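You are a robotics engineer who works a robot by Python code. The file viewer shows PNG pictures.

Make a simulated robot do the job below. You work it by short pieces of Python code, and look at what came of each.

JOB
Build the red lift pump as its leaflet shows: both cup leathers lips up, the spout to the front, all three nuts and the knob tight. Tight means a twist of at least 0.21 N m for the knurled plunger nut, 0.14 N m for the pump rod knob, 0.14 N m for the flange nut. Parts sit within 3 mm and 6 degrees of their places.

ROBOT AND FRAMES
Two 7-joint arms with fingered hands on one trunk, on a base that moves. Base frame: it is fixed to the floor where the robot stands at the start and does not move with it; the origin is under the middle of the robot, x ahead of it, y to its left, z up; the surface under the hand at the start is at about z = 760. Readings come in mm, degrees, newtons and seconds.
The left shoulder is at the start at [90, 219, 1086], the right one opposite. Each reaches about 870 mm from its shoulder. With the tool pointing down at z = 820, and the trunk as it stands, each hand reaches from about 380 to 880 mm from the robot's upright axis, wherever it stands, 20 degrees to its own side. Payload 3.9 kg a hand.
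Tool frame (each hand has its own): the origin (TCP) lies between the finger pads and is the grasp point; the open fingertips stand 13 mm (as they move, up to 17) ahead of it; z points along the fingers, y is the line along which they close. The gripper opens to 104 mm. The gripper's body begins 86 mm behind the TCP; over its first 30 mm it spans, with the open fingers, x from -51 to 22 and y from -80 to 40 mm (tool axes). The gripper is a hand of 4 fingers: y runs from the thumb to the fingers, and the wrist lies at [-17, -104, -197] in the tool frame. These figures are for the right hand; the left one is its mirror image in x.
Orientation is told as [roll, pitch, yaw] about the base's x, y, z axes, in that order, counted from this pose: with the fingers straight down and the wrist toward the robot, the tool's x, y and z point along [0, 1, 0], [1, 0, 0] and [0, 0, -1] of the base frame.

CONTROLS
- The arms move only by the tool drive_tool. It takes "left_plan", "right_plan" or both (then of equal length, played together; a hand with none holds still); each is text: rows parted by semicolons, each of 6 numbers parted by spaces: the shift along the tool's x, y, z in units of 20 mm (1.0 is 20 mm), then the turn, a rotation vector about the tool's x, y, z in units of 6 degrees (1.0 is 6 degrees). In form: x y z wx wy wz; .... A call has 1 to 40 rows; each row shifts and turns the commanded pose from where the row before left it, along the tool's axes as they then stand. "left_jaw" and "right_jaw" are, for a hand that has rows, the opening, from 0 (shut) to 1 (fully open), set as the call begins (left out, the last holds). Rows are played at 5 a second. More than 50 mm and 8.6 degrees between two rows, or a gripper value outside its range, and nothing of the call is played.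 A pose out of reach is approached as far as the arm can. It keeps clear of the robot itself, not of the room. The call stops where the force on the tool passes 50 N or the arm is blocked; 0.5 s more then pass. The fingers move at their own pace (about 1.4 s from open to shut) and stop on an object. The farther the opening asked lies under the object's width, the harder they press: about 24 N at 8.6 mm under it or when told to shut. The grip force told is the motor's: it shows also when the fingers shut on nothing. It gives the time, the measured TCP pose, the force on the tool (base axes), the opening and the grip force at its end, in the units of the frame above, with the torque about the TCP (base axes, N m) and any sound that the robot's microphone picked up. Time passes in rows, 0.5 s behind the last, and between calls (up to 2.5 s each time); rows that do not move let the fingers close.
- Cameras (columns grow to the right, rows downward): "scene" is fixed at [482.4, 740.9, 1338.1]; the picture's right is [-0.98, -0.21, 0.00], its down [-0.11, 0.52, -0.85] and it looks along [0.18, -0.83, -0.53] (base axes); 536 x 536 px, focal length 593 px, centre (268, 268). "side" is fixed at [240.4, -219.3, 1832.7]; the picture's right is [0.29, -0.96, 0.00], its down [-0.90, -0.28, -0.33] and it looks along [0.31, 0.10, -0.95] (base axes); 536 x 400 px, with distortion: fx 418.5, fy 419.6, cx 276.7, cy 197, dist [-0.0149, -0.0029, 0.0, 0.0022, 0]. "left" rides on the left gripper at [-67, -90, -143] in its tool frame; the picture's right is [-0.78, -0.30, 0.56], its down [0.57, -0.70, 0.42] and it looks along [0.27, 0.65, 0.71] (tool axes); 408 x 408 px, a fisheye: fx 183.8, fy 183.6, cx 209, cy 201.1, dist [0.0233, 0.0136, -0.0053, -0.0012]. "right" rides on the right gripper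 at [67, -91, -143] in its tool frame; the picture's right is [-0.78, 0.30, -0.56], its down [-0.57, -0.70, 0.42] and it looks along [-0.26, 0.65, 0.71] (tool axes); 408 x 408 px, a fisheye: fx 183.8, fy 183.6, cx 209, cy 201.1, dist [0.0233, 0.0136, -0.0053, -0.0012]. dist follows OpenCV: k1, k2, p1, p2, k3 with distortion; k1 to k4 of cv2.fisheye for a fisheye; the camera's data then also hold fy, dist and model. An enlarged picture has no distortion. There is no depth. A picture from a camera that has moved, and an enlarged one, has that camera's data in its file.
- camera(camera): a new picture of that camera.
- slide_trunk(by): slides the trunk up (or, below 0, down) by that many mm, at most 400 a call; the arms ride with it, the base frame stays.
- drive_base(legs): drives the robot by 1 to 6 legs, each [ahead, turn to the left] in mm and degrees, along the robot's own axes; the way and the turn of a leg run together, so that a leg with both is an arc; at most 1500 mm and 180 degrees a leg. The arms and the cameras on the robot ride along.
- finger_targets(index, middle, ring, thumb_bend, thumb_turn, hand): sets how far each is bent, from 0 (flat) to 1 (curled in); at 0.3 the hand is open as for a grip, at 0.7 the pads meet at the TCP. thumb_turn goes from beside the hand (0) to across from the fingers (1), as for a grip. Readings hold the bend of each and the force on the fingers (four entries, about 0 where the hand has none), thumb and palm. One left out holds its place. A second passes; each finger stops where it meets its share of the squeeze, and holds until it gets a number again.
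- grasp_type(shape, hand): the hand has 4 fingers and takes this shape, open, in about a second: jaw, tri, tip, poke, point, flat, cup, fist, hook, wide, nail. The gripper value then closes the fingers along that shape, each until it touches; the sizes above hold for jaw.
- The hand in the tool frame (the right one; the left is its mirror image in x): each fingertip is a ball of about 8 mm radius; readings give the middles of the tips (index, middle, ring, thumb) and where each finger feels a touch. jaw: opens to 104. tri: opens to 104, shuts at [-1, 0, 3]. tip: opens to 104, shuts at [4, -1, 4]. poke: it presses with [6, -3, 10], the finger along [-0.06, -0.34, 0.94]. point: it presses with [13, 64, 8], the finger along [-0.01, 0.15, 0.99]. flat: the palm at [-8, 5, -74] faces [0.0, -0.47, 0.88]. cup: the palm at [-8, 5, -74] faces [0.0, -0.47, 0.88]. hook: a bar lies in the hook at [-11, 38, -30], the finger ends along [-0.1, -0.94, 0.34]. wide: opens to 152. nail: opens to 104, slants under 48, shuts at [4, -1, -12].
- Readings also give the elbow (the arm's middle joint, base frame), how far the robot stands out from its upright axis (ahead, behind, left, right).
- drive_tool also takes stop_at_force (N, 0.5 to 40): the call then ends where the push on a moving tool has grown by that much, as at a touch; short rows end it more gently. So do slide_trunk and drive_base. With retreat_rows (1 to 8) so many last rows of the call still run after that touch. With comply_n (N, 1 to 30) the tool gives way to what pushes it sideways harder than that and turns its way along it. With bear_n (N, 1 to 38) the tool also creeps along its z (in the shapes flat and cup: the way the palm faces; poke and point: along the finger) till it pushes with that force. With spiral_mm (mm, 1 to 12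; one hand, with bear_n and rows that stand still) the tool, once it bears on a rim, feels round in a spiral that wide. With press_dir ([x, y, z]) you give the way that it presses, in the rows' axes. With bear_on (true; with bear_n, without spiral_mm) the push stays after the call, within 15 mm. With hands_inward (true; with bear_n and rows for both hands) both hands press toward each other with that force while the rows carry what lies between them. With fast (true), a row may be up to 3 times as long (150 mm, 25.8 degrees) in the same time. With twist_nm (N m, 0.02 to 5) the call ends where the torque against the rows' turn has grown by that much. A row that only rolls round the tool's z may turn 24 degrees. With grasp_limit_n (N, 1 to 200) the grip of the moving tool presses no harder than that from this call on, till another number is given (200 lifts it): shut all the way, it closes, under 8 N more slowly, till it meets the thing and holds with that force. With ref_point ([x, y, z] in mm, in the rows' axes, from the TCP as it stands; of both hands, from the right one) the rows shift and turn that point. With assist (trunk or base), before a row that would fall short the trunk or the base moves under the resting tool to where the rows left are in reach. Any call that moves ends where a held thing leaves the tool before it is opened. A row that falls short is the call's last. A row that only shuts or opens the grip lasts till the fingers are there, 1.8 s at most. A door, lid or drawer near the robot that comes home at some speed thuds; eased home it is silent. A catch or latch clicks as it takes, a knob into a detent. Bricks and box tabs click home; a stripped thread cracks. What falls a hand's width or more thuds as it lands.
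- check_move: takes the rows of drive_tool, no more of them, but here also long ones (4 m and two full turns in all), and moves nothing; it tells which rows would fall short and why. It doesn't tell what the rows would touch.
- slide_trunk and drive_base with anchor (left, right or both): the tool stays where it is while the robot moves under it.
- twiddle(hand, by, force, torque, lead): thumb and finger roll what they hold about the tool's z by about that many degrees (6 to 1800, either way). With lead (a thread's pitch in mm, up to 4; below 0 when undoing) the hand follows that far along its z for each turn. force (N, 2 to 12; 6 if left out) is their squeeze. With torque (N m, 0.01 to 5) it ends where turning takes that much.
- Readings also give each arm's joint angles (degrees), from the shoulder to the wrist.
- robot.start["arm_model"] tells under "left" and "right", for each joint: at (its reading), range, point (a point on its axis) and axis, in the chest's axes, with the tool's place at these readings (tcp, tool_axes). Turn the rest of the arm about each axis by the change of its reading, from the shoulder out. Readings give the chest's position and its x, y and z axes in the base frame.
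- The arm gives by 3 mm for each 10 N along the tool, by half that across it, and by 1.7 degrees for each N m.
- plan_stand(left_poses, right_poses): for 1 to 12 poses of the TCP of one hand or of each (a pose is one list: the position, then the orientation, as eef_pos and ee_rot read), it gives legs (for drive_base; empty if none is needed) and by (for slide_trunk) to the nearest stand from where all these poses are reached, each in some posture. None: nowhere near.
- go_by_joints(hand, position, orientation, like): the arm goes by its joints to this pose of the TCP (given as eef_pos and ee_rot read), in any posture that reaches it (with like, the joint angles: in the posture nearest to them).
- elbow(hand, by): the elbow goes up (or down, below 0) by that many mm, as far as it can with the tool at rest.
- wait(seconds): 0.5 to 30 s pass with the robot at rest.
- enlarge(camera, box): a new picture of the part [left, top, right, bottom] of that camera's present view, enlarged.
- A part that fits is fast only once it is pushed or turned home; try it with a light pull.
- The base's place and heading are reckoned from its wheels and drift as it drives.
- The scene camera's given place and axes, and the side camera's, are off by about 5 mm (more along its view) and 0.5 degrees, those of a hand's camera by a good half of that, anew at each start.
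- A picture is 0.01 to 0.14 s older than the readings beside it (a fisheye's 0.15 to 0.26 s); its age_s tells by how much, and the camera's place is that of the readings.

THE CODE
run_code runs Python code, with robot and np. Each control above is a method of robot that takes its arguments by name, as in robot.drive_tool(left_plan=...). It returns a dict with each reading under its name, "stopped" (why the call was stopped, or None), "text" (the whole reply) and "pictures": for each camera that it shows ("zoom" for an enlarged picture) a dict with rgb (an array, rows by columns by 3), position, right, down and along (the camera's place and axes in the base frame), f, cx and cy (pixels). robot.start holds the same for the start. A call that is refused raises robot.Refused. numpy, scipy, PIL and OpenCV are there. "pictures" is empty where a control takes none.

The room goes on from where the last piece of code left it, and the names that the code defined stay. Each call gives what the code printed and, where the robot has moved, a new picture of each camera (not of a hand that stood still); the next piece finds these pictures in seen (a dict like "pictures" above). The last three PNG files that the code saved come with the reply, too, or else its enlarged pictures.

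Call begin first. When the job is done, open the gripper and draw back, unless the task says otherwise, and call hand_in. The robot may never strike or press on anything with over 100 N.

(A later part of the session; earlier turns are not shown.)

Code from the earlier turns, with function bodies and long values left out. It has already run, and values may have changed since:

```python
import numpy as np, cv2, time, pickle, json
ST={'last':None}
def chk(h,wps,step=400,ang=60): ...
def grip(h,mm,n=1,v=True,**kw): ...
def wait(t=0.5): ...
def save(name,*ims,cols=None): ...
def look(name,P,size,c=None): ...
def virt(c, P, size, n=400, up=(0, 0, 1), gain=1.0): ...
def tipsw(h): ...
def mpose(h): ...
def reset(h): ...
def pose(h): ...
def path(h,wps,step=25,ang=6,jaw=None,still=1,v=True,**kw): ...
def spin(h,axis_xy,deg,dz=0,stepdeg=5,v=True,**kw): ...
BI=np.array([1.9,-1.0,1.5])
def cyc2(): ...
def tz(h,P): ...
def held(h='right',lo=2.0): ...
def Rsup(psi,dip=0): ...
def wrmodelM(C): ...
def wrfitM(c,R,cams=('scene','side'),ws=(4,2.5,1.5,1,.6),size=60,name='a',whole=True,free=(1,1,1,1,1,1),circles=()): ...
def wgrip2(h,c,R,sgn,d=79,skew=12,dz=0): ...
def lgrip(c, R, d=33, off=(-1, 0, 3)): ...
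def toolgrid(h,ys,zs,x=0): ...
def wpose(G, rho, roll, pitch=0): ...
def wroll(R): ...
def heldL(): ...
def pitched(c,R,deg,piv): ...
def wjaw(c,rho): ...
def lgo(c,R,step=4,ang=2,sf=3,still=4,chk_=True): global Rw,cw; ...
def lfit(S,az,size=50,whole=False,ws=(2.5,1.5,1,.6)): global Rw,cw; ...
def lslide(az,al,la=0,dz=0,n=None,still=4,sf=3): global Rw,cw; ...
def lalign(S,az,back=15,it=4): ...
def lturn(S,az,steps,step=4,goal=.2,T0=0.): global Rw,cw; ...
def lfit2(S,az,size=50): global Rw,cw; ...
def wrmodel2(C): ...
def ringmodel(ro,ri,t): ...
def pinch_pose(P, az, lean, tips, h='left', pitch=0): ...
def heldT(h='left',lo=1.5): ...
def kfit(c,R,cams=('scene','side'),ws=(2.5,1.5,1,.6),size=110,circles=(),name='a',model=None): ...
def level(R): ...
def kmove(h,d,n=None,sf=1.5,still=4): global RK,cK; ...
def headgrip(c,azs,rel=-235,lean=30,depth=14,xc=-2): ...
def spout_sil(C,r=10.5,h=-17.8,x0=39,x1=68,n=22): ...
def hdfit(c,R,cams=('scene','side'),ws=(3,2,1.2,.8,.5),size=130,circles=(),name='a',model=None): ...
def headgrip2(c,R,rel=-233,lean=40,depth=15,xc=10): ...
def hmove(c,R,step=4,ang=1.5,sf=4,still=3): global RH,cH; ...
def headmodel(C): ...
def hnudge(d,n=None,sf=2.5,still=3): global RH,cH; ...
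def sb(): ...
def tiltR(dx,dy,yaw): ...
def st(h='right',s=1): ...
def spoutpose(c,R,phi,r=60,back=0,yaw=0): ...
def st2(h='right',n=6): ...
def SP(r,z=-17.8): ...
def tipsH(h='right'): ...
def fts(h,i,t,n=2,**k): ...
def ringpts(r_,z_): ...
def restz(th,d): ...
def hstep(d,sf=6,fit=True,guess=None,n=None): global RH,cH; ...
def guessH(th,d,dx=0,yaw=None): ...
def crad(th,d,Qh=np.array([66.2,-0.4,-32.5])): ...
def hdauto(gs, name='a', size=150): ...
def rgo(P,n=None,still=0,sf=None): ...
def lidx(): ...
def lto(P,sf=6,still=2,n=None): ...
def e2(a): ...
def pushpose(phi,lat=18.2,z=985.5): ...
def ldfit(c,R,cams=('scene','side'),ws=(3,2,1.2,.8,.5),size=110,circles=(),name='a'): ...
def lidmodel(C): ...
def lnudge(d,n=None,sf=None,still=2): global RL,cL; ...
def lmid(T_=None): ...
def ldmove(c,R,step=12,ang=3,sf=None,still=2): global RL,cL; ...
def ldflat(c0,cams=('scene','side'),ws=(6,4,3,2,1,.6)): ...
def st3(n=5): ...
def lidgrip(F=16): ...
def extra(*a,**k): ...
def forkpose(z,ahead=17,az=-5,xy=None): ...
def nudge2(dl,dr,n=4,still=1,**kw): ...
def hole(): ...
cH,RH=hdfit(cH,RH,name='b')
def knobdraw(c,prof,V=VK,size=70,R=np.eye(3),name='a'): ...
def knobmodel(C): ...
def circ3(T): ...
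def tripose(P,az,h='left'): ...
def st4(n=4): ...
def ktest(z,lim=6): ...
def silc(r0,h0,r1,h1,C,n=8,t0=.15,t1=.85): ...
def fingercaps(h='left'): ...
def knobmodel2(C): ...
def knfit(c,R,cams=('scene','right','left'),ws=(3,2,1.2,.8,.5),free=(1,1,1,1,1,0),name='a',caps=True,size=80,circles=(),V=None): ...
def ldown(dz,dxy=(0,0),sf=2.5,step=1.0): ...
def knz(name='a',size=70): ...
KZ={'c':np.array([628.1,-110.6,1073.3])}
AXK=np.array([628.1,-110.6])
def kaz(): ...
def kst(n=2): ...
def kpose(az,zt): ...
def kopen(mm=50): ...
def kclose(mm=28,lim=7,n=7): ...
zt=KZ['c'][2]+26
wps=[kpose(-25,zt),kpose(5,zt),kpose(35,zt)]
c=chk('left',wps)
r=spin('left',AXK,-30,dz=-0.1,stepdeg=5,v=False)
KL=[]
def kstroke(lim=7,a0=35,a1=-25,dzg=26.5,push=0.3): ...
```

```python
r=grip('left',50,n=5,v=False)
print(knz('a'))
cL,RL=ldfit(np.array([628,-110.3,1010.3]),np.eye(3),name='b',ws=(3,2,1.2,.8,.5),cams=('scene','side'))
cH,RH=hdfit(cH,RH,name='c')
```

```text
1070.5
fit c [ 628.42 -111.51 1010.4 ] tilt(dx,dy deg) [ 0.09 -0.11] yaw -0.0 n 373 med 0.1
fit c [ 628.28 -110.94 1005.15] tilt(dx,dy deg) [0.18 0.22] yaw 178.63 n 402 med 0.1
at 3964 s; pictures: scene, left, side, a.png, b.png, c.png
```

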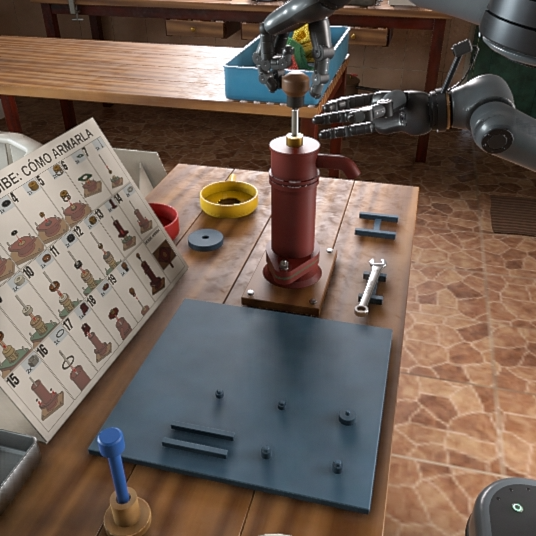

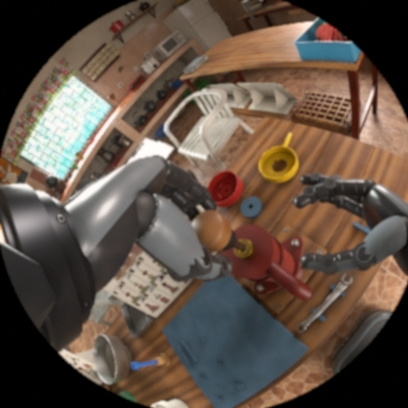

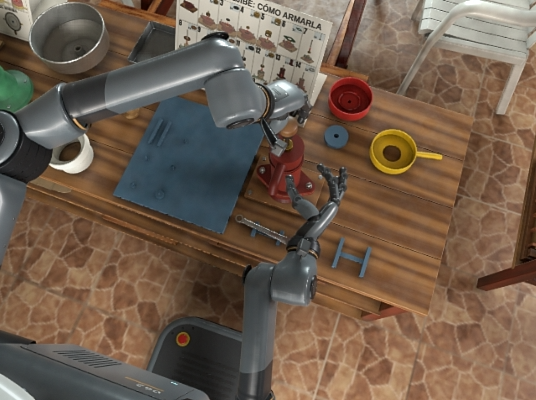

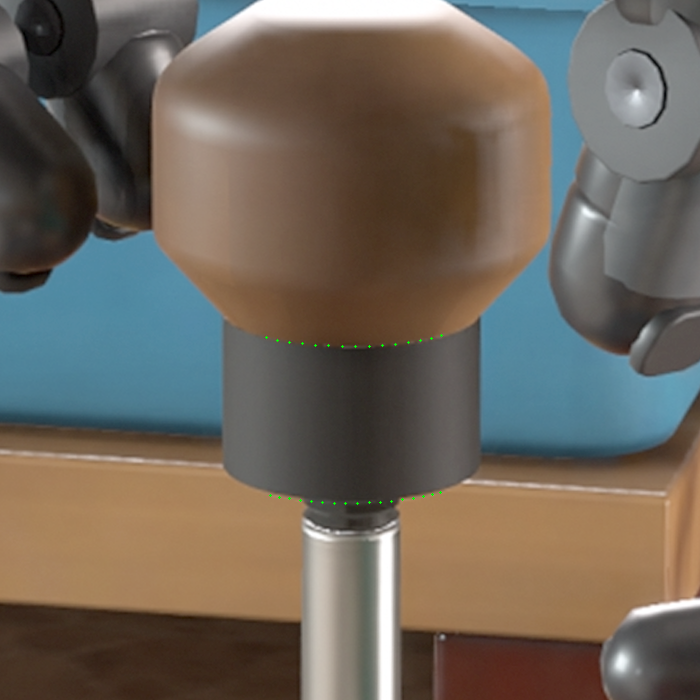

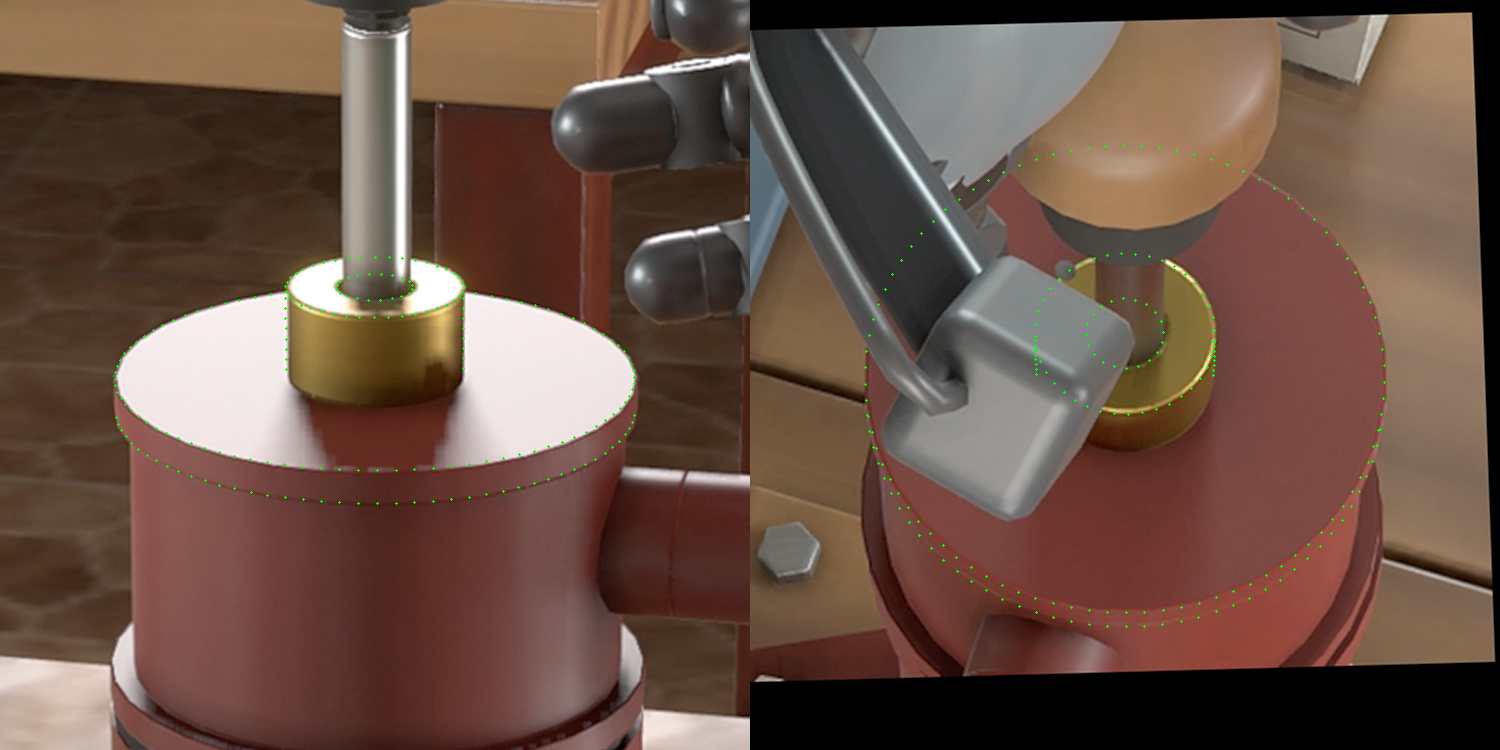

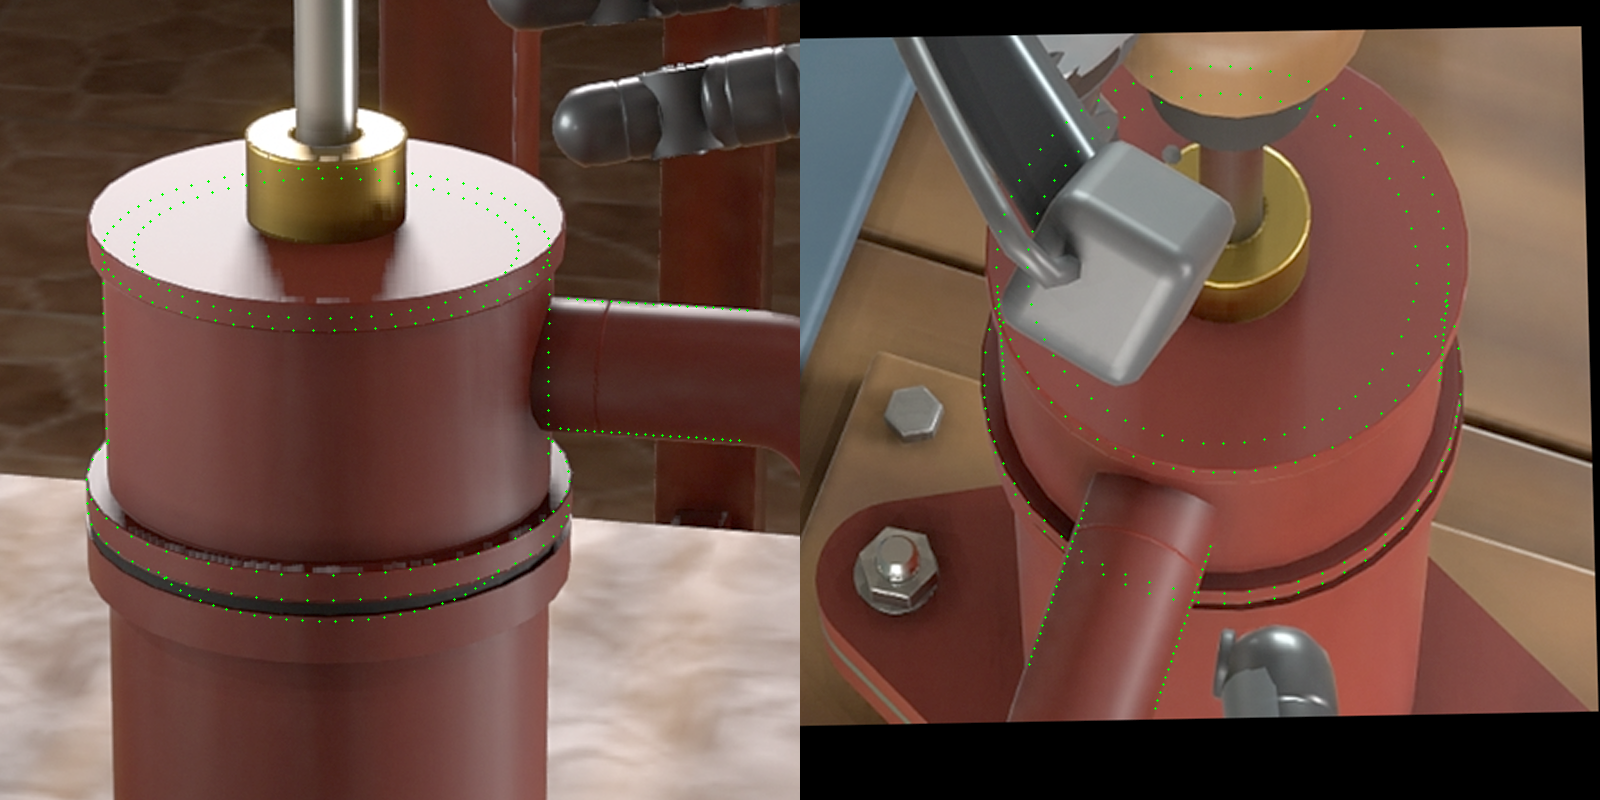

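```python
from scipy.ndimage import gaussian_filter1d
def kgap(name=None):
    V=look('scene',[*AXK,1066],40); v=virt(V,np.array([*AXK,1066.]),30,600); I=v['rgb'].astype(float).mean(2)
    # shank centre from its two edges
    row=I[480:560].mean(0); g=np.abs(gaussian_filter1d(row,2,order=1)); xs=np.arange(240,360); x0=xs[np.argmax([g[x-100-3:x-100+4].max()*g[x+100-3:x+100+4].max() for x in xs])]
    col=I[:,x0-25:x0+10].mean(1); gc=gaussian_filter1d(col,2,order=1); ys=250+np.argmax(gc[250:450])
    # knob's lower edge beside the rod (bright background)
    e=[]
    for dx in (-150,150):
        c2=gaussian_filter1d(I[:,x0+dx-8:x0+dx+8].mean(1),2,order=1); e.append(150+np.argmax(c2[150:420]))
    if name: 
        im=np.array(v['rgb']).astype(np.uint8).copy(); cv2.line(im,(x0-20,ys),(x0+20,ys),(0,255,0))
        for dx,y in zip((-150,150),e): cv2.line(im,(x0+dx-10,y),(x0+dx+10,y),(0,255,0))
        save(name,im)
    return round((ys-np.mean(e))/20,2)
AXK=np.array([628.2,-111.0])
print('gap',kgap())
for k in range(6):
    ok=kstroke(); print('   gap',kgap())
    if not ok: break
print(knz(),kgap('b'))
```

```text
gap 3.78
z0 1070.51 ff0 [2.7, 1.9, 4.0] | az -25.0 F [0.26, -0.55, 0.41] tz 0.048 ff [2.8, 2.0, 4.2] w 34.1 None []
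   gap 3.5
z0 1070.3 ff0 [2.7, 1.6, 4.8] | az -25.0 F [0.03, 0.0, 0.67] tz 0.03 ff [3.5, 2.0, 4.3] w 32.1 None []
   gap 3.2
z0 1070.04 ff0 [4.0, 1.4, 5.0] | az -25.0 F [0.01, 0.23, 0.43] tz 0.001 ff [4.4, 2.2, 6.2] w 34.1 None []
   gap 3.48
z0 1069.62 ff0 [2.4, 2.5, 3.7] | az -25.1 F [0.39, -0.59, 2.78] tz -0.002 ff [3.7, 3.7, 6.4] w 31.7 None []
   gap 2.75
z0 1069.44 ff0 [4.0, 1.2, 4.4] | az -25.1 F [0.53, -0.48, 0.05] tz 0.009 ff [4.2, 1.6, 5.2] w 32.7 None []
   gap 2.72
z0 1069.5 ff0 [3.6, 1.2, 4.2] | az -24.9 F [0.39, -0.18, 1.24] tz -0.011 ff [3.7, 1.4, 4.4] w 32.2 None []
   gap 2.38
1069.03 2.38
at 4017 s; pictures: scene, left, side, a.png, b.png
```

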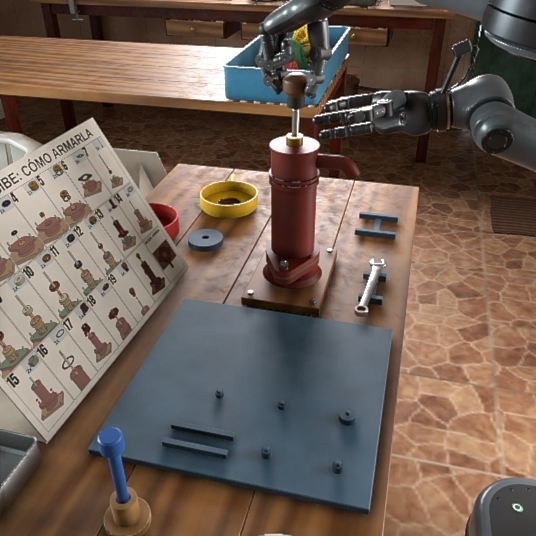

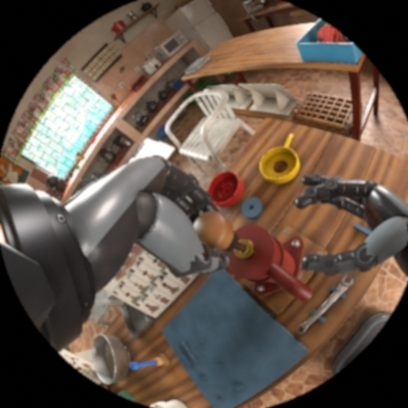

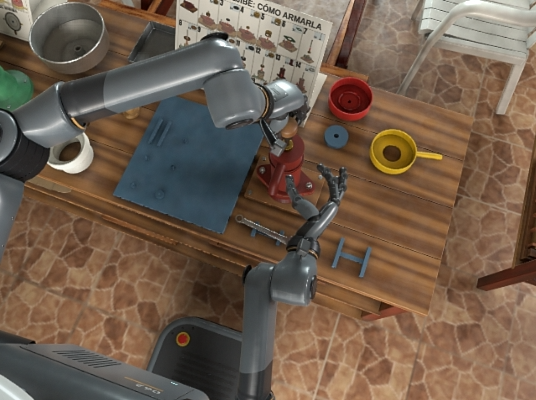

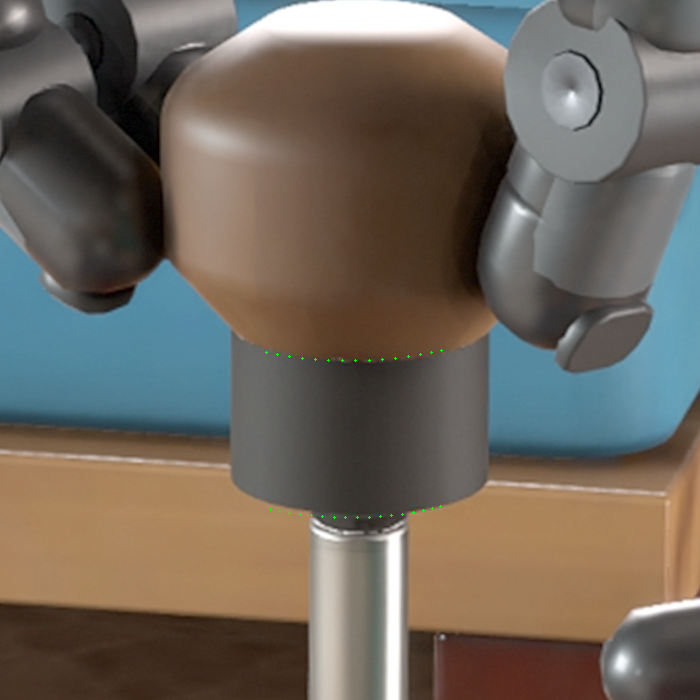

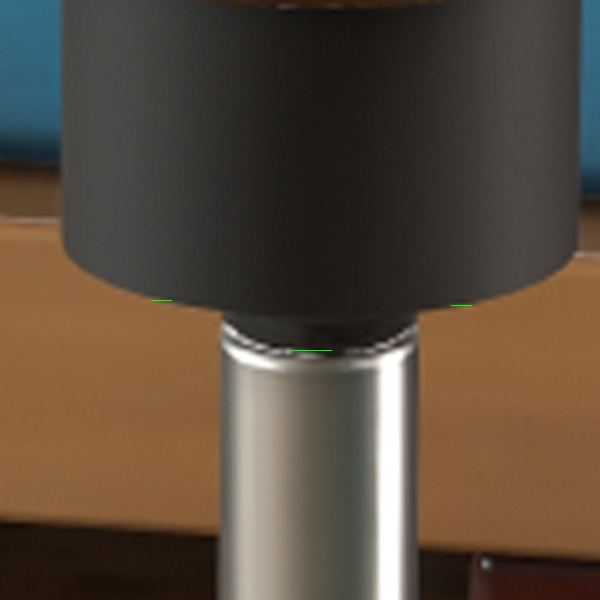

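```python
for k in range(6):
    ok=kstroke(); print('   gap',kgap())
    if not ok: break
print(knz(),kgap('b'))
```

```text
z0 1069.19 ff0 [3.5, 2.7, 6.7] | az -25.0 F [0.71, -0.12, 1.79] tz 0.03 ff [3.7, 3.1, 6.5] w 31.1 None []
   gap 2.1
z0 1068.73 ff0 [3.7, 1.3, 4.5] | az -25.1 F [0.06, -0.65, 0.36] tz 0.009 ff [3.5, 1.6, 4.9] w 32.1 None []
   gap 1.88
z0 1068.54 ff0 [4.6, 1.6, 6.7] | az -24.9 F [-0.47, -0.64, 0.2] tz 0.028 ff [5.1, 1.7, 6.5] w 31.5 None []
   gap 1.75
z0 1068.22 ff0 [3.0, 0.9, 4.1] | az -25.0 F [-0.68, -0.35, 0.58] tz -0.001 ff [2.9, 1.0, 4.1] w 33.0 None []
   gap 1.48
z0 1067.96 ff0 [2.9, 1.2, 4.5] | az -25.0 F [-0.64, -0.12, 2.1] tz 0.07 ff [4.2, 2.6, 6.6] w 32.9 None []
   gap 1.23
z0 1067.72 ff0 [3.5, 2.4, 6.2] | az -25.0 F [-0.15, -0.89, 0.69] tz 0.077 ff [3.9, 2.9, 6.3] w 33.1 None []
   gap 1.3
1067.62 1.27
at 4071 s; pictures: scene, side, a.png, b.png
```

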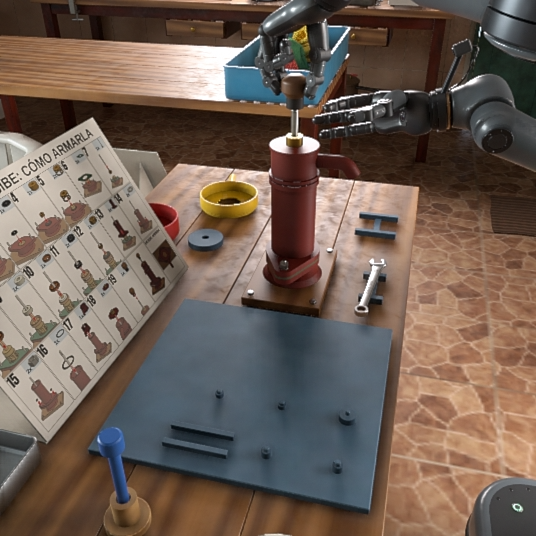

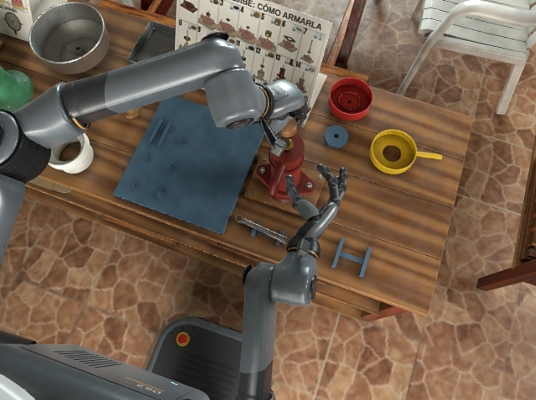

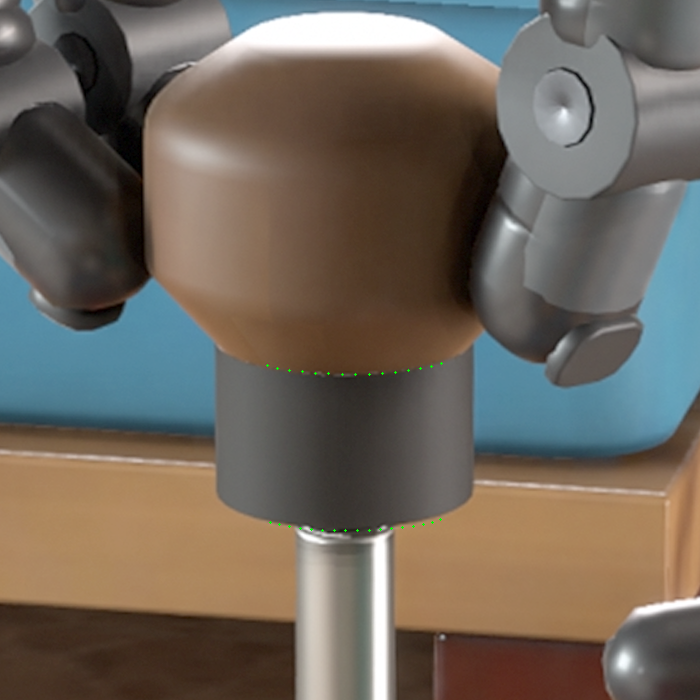

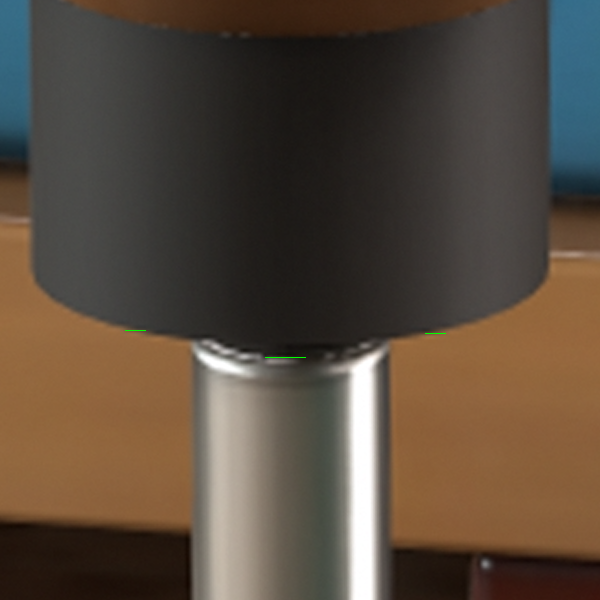

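```python
PK=np.r_[AXK,1093]
def kmeas(n=4,tag=''):
    T=[];F=[];ff=[]
    for i in range(n):
        r=wait(.5); T.append(tz('left',PK)); F.append(r['left_mean force']); ff.append([r['left_finger forces'][k] for k in (0,1,4)])
    print(tag,'az',kaz(),'tz %.3f'%np.mean(T),np.round(T,2).tolist(),'F',np.mean(F,0).round(1),'ff',ff[0],ff[-1],'min',np.min(np.array(ff)[:,2]),'w',r['left_gripper_width'],'z',r['left_eef_pos'][2]); return np.mean(T),np.mean(F,0)
r=grip('left',48,n=4,v=False)
zt=knz(None)+27
r=path('left',[kpose(5,zt),kpose(35,zt)],step=8,ang=8,still=1,v=False); kmeas(6,'open')
r=kclose(26,10,7); kmeas(4,'closed')
for k in range(4):
    r=spin('left',AXK,-12,dz=-0.1,stepdeg=3,v=False,twist_nm=0.2); kmeas(4,str(r['stopped']))
print(knz(),kgap())
```

```text
open az 35.0 tz 0.005 [0.01, -0.03, 0.04, -0.01, 0.0, 0.02] F [ 0.1  0.  -0.1] ff [0.0, 0.0, 0.1] [0.1, 0.0, 0.0] min 0.0 w 47.6 z 1095.4
closed az 35.0 tz 0.002 [-0.0, 0.04, -0.01, -0.02] F [-0.4 -0.5 -0. ] ff [3.5, 2.7, 6.9] [3.5, 2.6, 6.8] min 6.8 w 34.4 z 1095.4
None az 23.1 tz 0.041 [0.01, 0.06, 0.04, 0.06] F [-0.4 -0.3  0.6] ff [4.8, 3.3, 8.1] [5.2, 3.3, 8.3] min 8.1 w 32.4 z 1095.1
None az 11.2 tz 0.073 [0.08, 0.03, 0.07, 0.11] F [-0.3 -0.7  0.8] ff [5.4, 3.3, 8.2] [5.3, 3.3, 8.2] min 8.2 w 32.1 z 1096.5
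None az -1.0 tz 0.048 [0.03, 0.06, 0.07, 0.03] F [-0.2 -0.5  0.4] ff [5.9, 3.4, 8.2] [6.0, 3.4, 8.1] min 8.1 w 32.7 z 1096.3
None az -13.0 tz 0.058 [0.07, 0.06, 0.03, 0.07] F [ 0.8 -1.3  1.1] ff [5.7, 3.4, 7.0] [5.9, 3.4, 7.1] min 7.0 w 31.9 z 1096.5
1067.54 1.25
at 4096 s; pictures: scene, left, side, a.png
```

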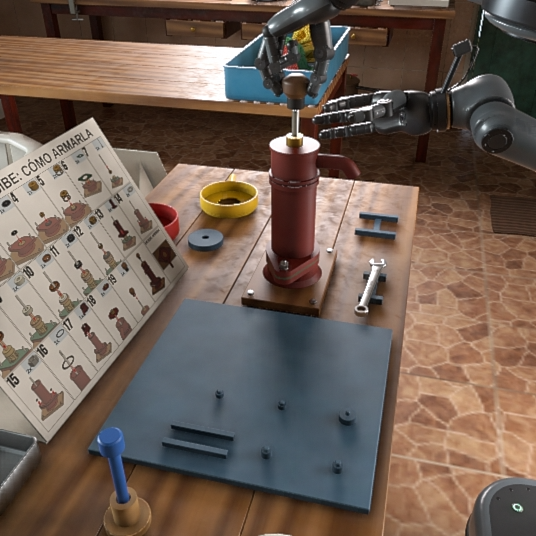

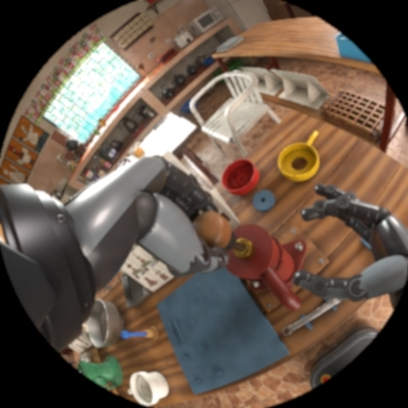

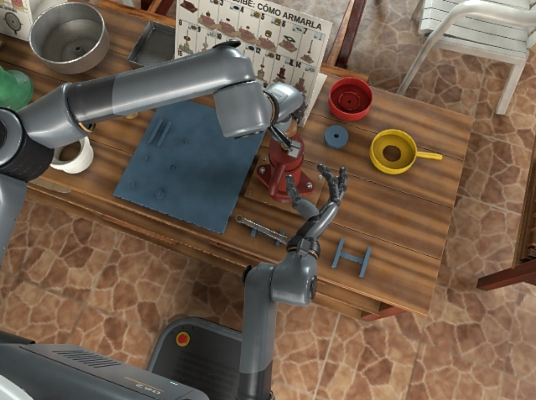

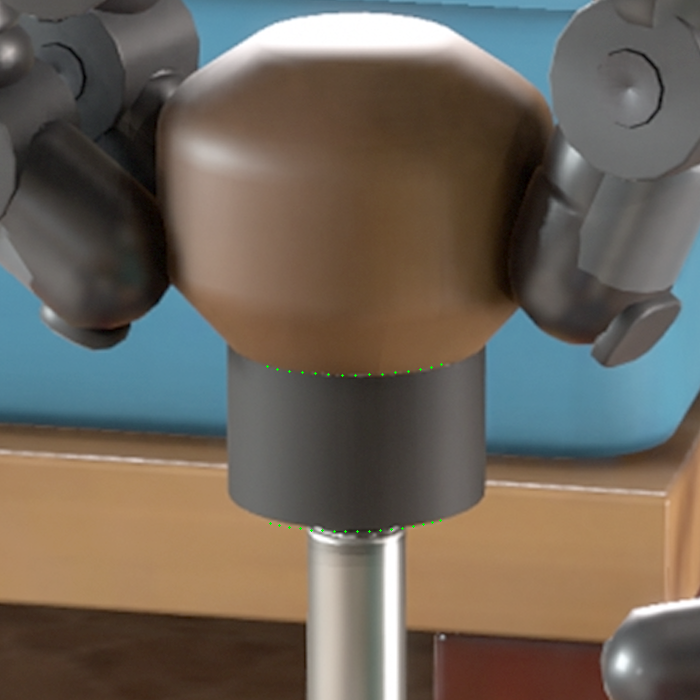

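```python
r=grip('left',48,n=4,v=False)
zt=KZ['c'][2]+31
r=path('left',[kpose(10,zt),kpose(35,zt)],step=8,ang=8,still=1,v=False)
r=kclose(22,15,8); kmeas(2,'closed')
def kpush(target,maxn=6):
    for k in range(maxn):
        F=ST['last'].get('left_mean force') or ST['last']['left_contact_force']; e=target-F[2]
        if abs(e)<1.2: break
        d=float(np.clip(e*0.4,-2,2)); p,R=pose('left'); r=path('left',[(p+[0,0,-d],R)],step=1,still=2,v=False); r=wait(.5)
        print('   push d %.1f'%d,r['left_mean force'],[r['left_finger forces'][j] for j in (0,1,4)],r['left_gripper_width'],r['left_eef_pos'])
kpush(10)
for k in range(3):
    r=spin('left',AXK,-8,dz=0,stepdeg=2,v=False,twist_nm=0.2); kmeas(4,str(r['stopped']))
print(knz(),kgap())
```

```text
closed az 34.9 tz -0.020 [-0.02, -0.02] F [-0.4 -0.3  0.1] ff [5.5, 2.8, 8.5] [5.6, 2.7, 8.5] min 8.5 w 32.0 z 1099.1
   push d 2.0 [-0.81, -0.24, 3.78] [7.3, 5.4, 13.1] 31.7 [626.6, -109.2, 1098.4]
   push d 2.0 [-0.7, -0.5, 6.13] [7.5, 5.5, 13.6] 31.7 [626.8, -109.0, 1098.3]
   push d 1.5 [-1.35, -0.06, 8.75] [7.6, 5.8, 14.2] 32.3 [626.0, -109.3, 1098.6]
   push d 0.5 [-1.18, -0.53, 8.79] [7.8, 5.9, 14.2] 32.3 [626.0, -109.3, 1098.6]
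   push d 0.5 [-0.54, -1.04, 9.41] [8.6, 5.3, 14.4] 31.3 [625.9, -108.8, 1098.7]
None az 27.0 tz 0.136 [0.13, 0.16, 0.11, 0.14] F [-0.9 -0.7  8.4] ff [8.1, 5.9, 14.2] [8.2, 5.6, 14.0] min 14.0 w 31.8 z 1097.6
None az 19.2 tz 0.107 [0.13, 0.1, 0.09, 0.1] F [-1.4 -0.9  8.4] ff [8.1, 5.5, 13.9] [8.0, 5.6, 14.0] min 13.9 w 31.8 z 1098.8
None az 11.2 tz 0.093 [0.11, 0.08, 0.09, 0.09] F [-1.3 -0.5  7.7] ff [8.6, 5.2, 14.2] [8.6, 5.2, 14.3] min 14.2 w 32.2 z 1098.6
1067.55 1.25
at 4120 s; pictures: scene, left, side, a.png
```

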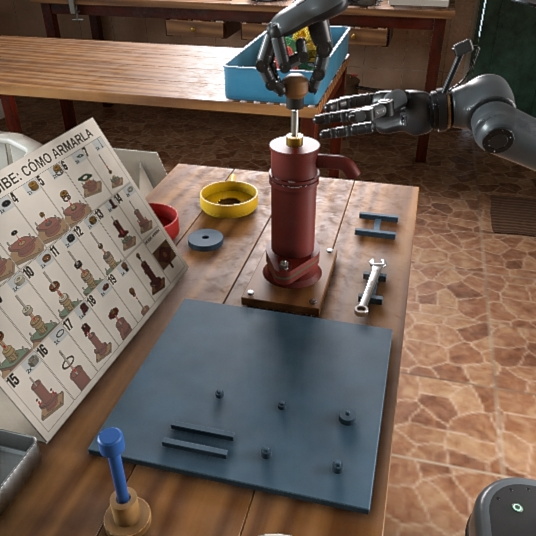

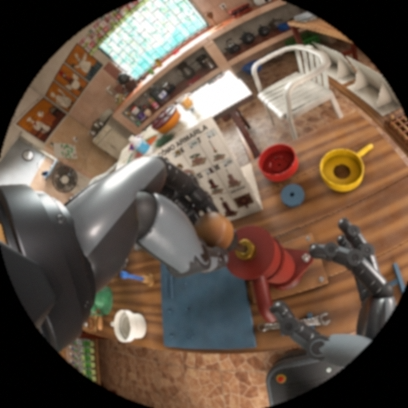

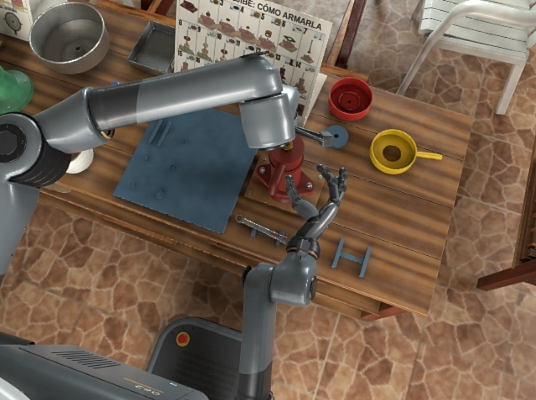

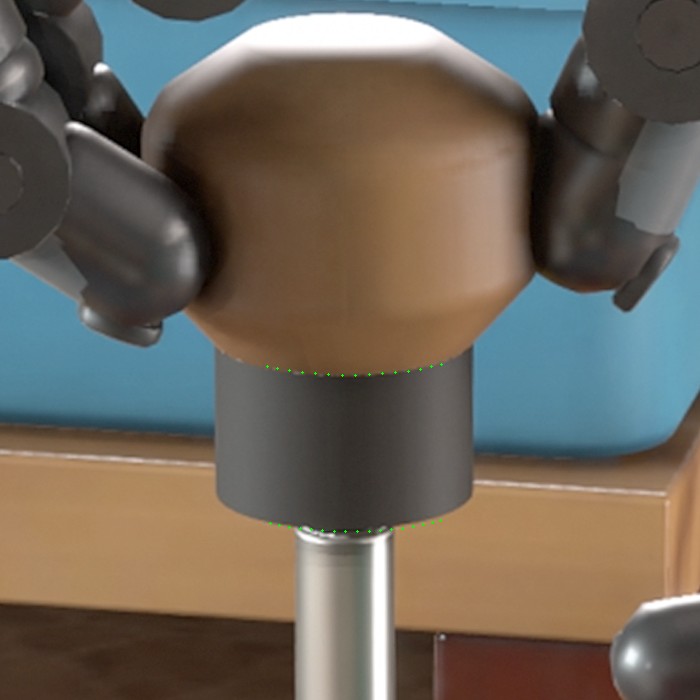

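```python
r=kclose(18,20,6); kmeas(2,'closed')
kpush(16)
for k in range(3):
    r=spin('left',AXK,-8,dz=0,stepdeg=2,v=False,twist_nm=0.25); kmeas(4,str(r['stopped']))
print(knz(),kgap())
```

```text
closed az 11.2 tz 0.056 [0.07, 0.04] F [-1.2 -0.4  7.5] ff [11.0, 7.8, 19.2] [10.9, 7.8, 19.4] min 19.2 w 31.7 z 1098.5
   push d 2.0 [-1.4, -0.23, 11.18] [11.1, 8.3, 20.1] 31.8 [626.5, -110.0, 1098.0]
   push d 1.9 [-1.38, 0.35, 13.88] [11.6, 8.6, 20.3] 32.2 [626.0, -110.1, 1097.7]
   push d 0.8 [-2.26, 0.52, 14.08] [10.8, 7.7, 19.4] 31.4 [626.4, -109.9, 1097.8]
   push d 0.8 [-1.91, 0.13, 15.5] [11.1, 8.0, 19.7] 31.4 [626.0, -109.9, 1097.7]
None az 3.3 tz 0.206 [0.17, 0.2, 0.21, 0.24] F [-0.8  0.6 15.4] ff [11.2, 9.8, 20.3] [11.3, 10.3, 20.7] min 20.3 w 31.5 z 1097.7
None az -4.6 tz 0.224 [0.21, 0.24, 0.23, 0.21] F [-2.1  0.3 15. ] ff [11.0, 10.1, 21.0] [11.0, 10.2, 21.2] min 21.0 w 31.5 z 1098.2
None az -12.5 tz 0.181 [0.21, 0.21, 0.19, 0.11] F [-1.7  0.6 15.2] ff [11.0, 10.2, 21.0] [10.8, 10.4, 21.4] min 21.0 w 31.7 z 1099.2
1067.64 1.08
at 4138 s; pictures: scene, left, side, a.png
```

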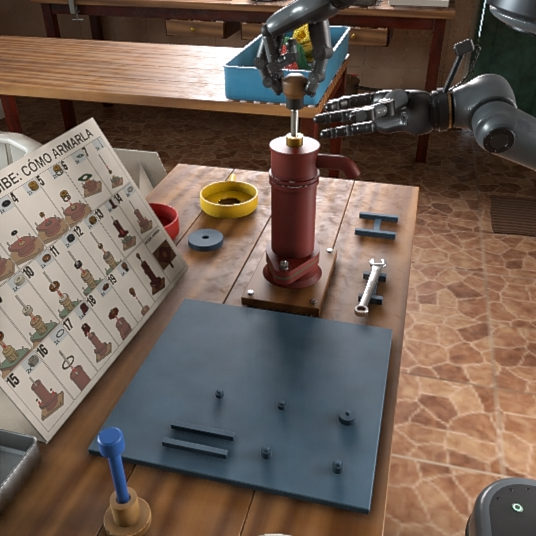

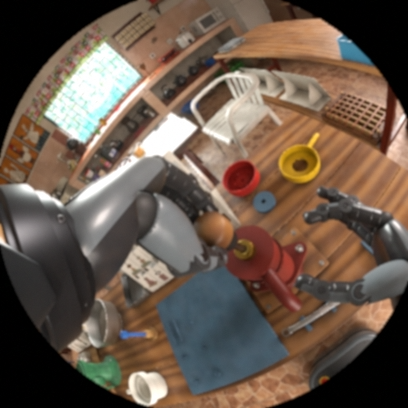

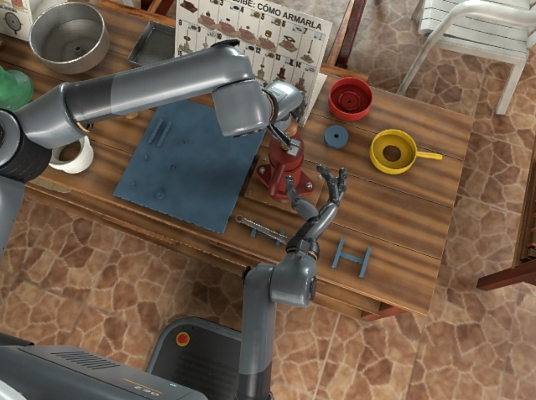

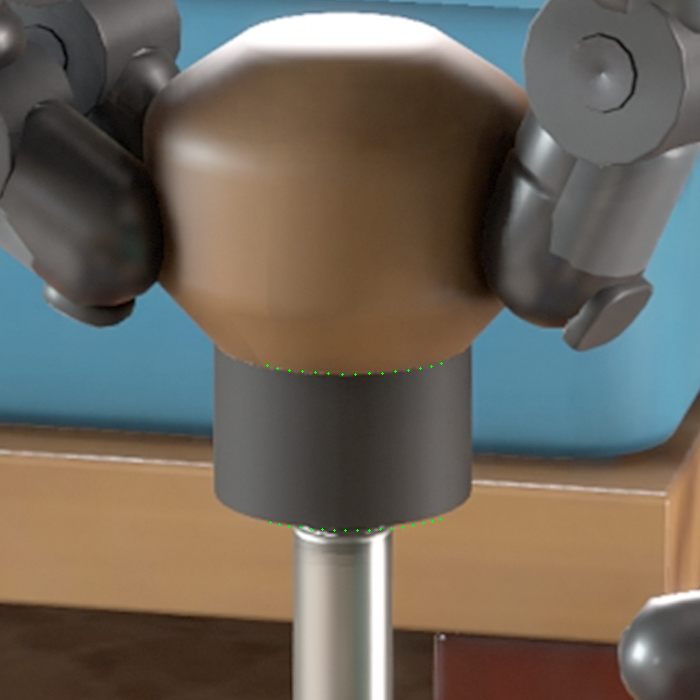

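```python
p,R=pose('left'); r=path('left',[(p+[0,0,6],R)],step=1.5,still=1,v=False); kmeas(2,'eased')
r=grip('left',48,n=5,v=False,grasp_limit_n=20)
zt=KZ['c'][2]+31
r=path('left',[kpose(10,zt),kpose(35,zt)],step=8,ang=8,still=1,v=False); kmeas(4,'open'); print('gap',kgap(),kgap())
r=kclose(18,21,10); kmeas(4,'closed')
kpush(18,8); kmeas(6,'pushed')
for d in (2,2,2,2,3,4,6,8,8):
    r=spin('left',AXK,-d,dz=0,stepdeg=1.5,v=False); t,F=kmeas(4,str(r['stopped']))
    if t>0.3 or r['stopped']: break
print(knz(),kgap())
```

```text
eased az -12.7 tz 0.091 [0.1, 0.08] F [-1.4  0.2  7.5] ff [10.6, 9.2, 19.4] [10.7, 9.3, 19.5] min 19.4 w 31.2 z 1099.6
open az 35.0 tz -0.012 [-0.01, 0.01, -0.02, -0.03] F [-0.2 -0.  -0. ] ff [0.0, 0.1, 0.0] [0.0, 0.0, 0.1] min 0.0 w 48.0 z 1094.0
gap 1.23 1.23
closed az 35.0 tz -0.005 [0.02, -0.03, -0.03, 0.01] F [-2.2 -0.5 -2.5] ff [10.8, 7.3, 19.4] [10.8, 7.3, 19.4] min 19.4 w 31.2 z 1094.0
   push d 2.0 [-0.56, 0.11, 1.81] [8.2, 5.4, 14.1] 31.5 [628.9, -108.2, 1093.5]
   push d 2.0 [-0.96, -0.38, 3.5] [9.8, 7.0, 17.4] 31.5 [627.9, -110.3, 1092.3]
   push d 2.0 [-2.85, 0.13, 0.32] [10.5, 5.7, 17.2] 25.9 [626.8, -109.1, 1086.6]
   push d 2.0 [-3.53, 0.39, -0.07] [10.0, 5.0, 16.5] 25.4 [628.2, -108.1, 1086.3]
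   push d 2.0 [-3.24, 0.42, -0.32] [10.3, 3.4, 15.2] 25.2 [628.4, -109.2, 1084.9]
   push d 2.0 [-2.9, -0.05, -0.05] [10.1, 3.0, 14.5] 25.2 [628.3, -110.7, 1082.1]
   push d 2.0 [-1.15, 0.01, 2.17] [10.1, 1.6, 10.9] 22.5 [628.2, -109.8, 1082.3]
   push d 2.0 [-0.69, 0.25, 3.94] [8.9, 1.1, 9.0] 21.4 [627.8, -108.9, 1080.6]
pushed az 34.8 tz 0.002 [0.0, -0.01, 0.02, -0.02, 0.01, 0.01] F [-0.6 -0.1  3.5] ff [7.9, 0.4, 8.0] [7.8, 0.8, 8.1] min 8.0 w 21.7 z 1080.3
None az 32.8 tz 0.038 [0.07, 0.03, 0.03, 0.02] F [-0.5  0.   2.6] ff [7.1, 1.2, 8.0] [7.2, 1.3, 7.8] min 7.8 w 21.6 z 1080.1
None az 30.8 tz 0.068 [0.09, 0.08, 0.07, 0.03] F [-0.5  0.1  2.4] ff [7.2, 1.3, 7.8] [7.2, 1.3, 7.7] min 7.7 w 21.6 z 1080.1
None az 28.7 tz 0.086 [0.07, 0.11, 0.1, 0.06] F [-0.5  0.2  2.6] ff [6.6, 1.3, 7.1] [6.4, 1.3, 7.1] min 7.0 w 21.6 z 1079.8
None az 26.9 tz 0.061 [0.05, 0.07, 0.05, 0.07] F [-0.2  0.4  2.6] ff [6.6, 1.3, 6.9] [6.6, 1.3, 7.0] min 6.9 w 21.6 z 1079.0
None az 23.8 tz 0.038 [0.09, 0.04, 0.01, 0.01] F [-0.1  0.1  0.4] ff [6.1, 1.7, 7.3] [7.0, 2.2, 8.8] min 7.3 w 20.5 z 1078.9
None az 19.7 tz 0.053 [0.11, 0.05, 0.02, 0.03] F [-0.4  0.3 -0. ] ff [4.8, 1.1, 6.1] [4.5, 0.7, 5.2] min 4.9 w 19.8 z 1079.2
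None az 13.7 tz 0.050 [0.04, 0.07, 0.03, 0.06] F [-0.3 -0.2  0.1] ff [3.5, 0.6, 4.8] [5.3, 1.9, 7.3] min 4.8 w 20.9 z 1077.7
None az 5.8 tz 0.036 [0.04, 0.05, 0.02, 0.03] F [-0.   0.2 -0. ] ff [5.4, 2.0, 7.3] [5.7, 2.2, 7.5] min 7.3 w 20.7 z 1077.8
None az -2.1 tz 0.023 [0.04, 0.02, 0.02, 0.01] F [ 0.4  0.1 -0.1] ff [5.9, 2.2, 7.9] [5.9, 2.2, 7.7] min 7.7 w 20.7 z 1078.1
1067.86 1.32
at 4196 s; pictures: scene, left, side, a.png
```

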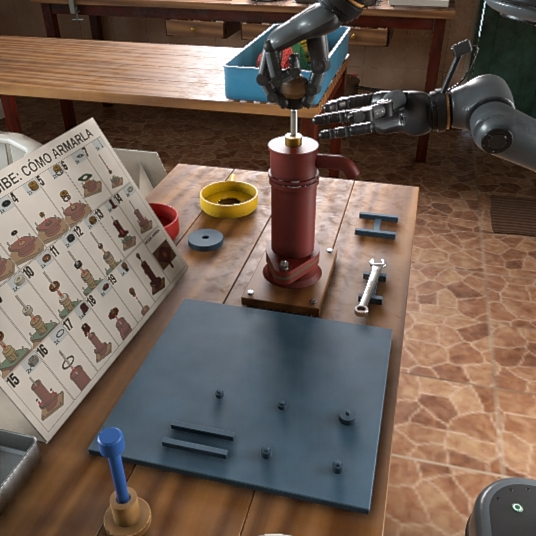

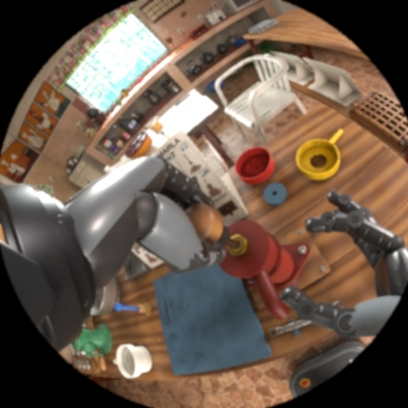

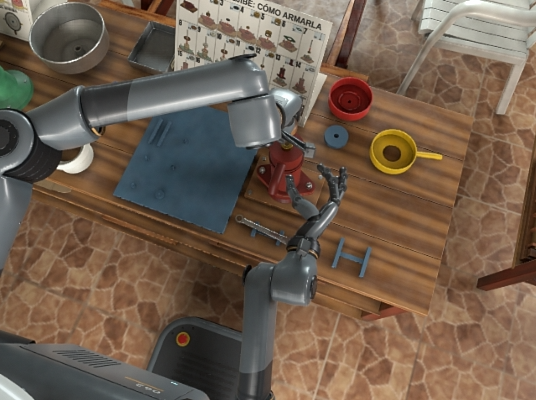

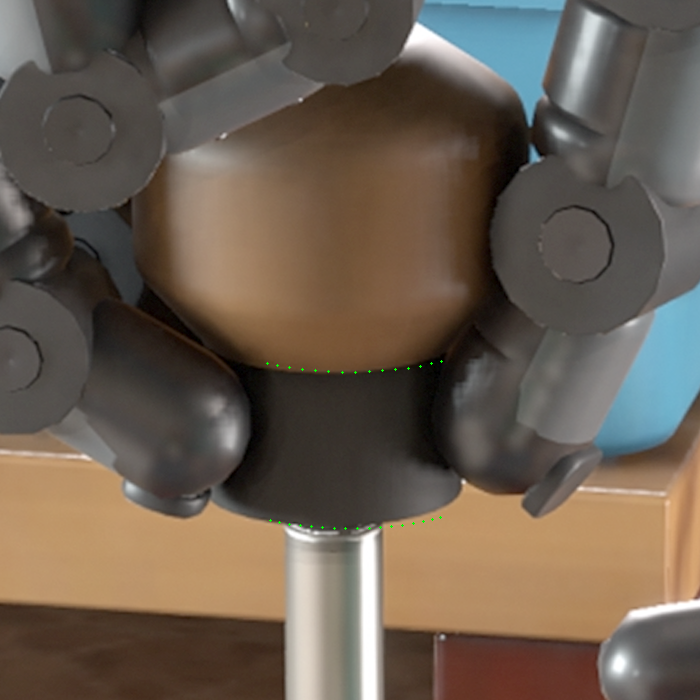

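```python
r=grip('left',50,n=7,v=False,grasp_limit_n=20)
print(pose('left')[0],mpose('left')[0]); reset('left')
zt=1067.55+32
r=path('left',[kpose(-2,zt),kpose(15,zt),kpose(35,zt)],step=6,ang=8,still=2,v=False); kmeas(3,'open')
print(pose('left')[0],mpose('left')[0],(tipsw('left')+BI).round(1))
print('gap',kgap(),knz('a'))
cL,RL=ldfit(np.array([628,-110.8,1010.3]),np.eye(3),name='b',ws=(3,2,1.2,.8,.5),cams=('scene','side'))
```

```text
[ 629.04 -109.68 1078.81] [ 629.5 -109.7 1080.6]
open az 34.7 tz 0.000 [-0.0, -0.01, 0.01] F [-0.2  0.2 -0. ] ff [0.0, 0.1, 0.0] [0.1, 0.0, 0.0] min 0.0 w 49.5 z 1099.4
[ 626.56 -110.38 1100.31] [ 626.6 -110.5 1099.4] [[ 660.7 -100.3 1097.8]
 [ 649.   -83.6 1097.9]
 [ 605.6  -90.4 1155.6]
 [ 601.9 -129.9 1098.6]]
gap 1.27 1067.8
fit c [ 630.16 -110.78 1010.46] tilt(dx,dy deg) [-0.01 -0.18] yaw -0.0 n 324 med 0.08
at 4204 s; pictures: scene, left, side, a.png, b.png
```

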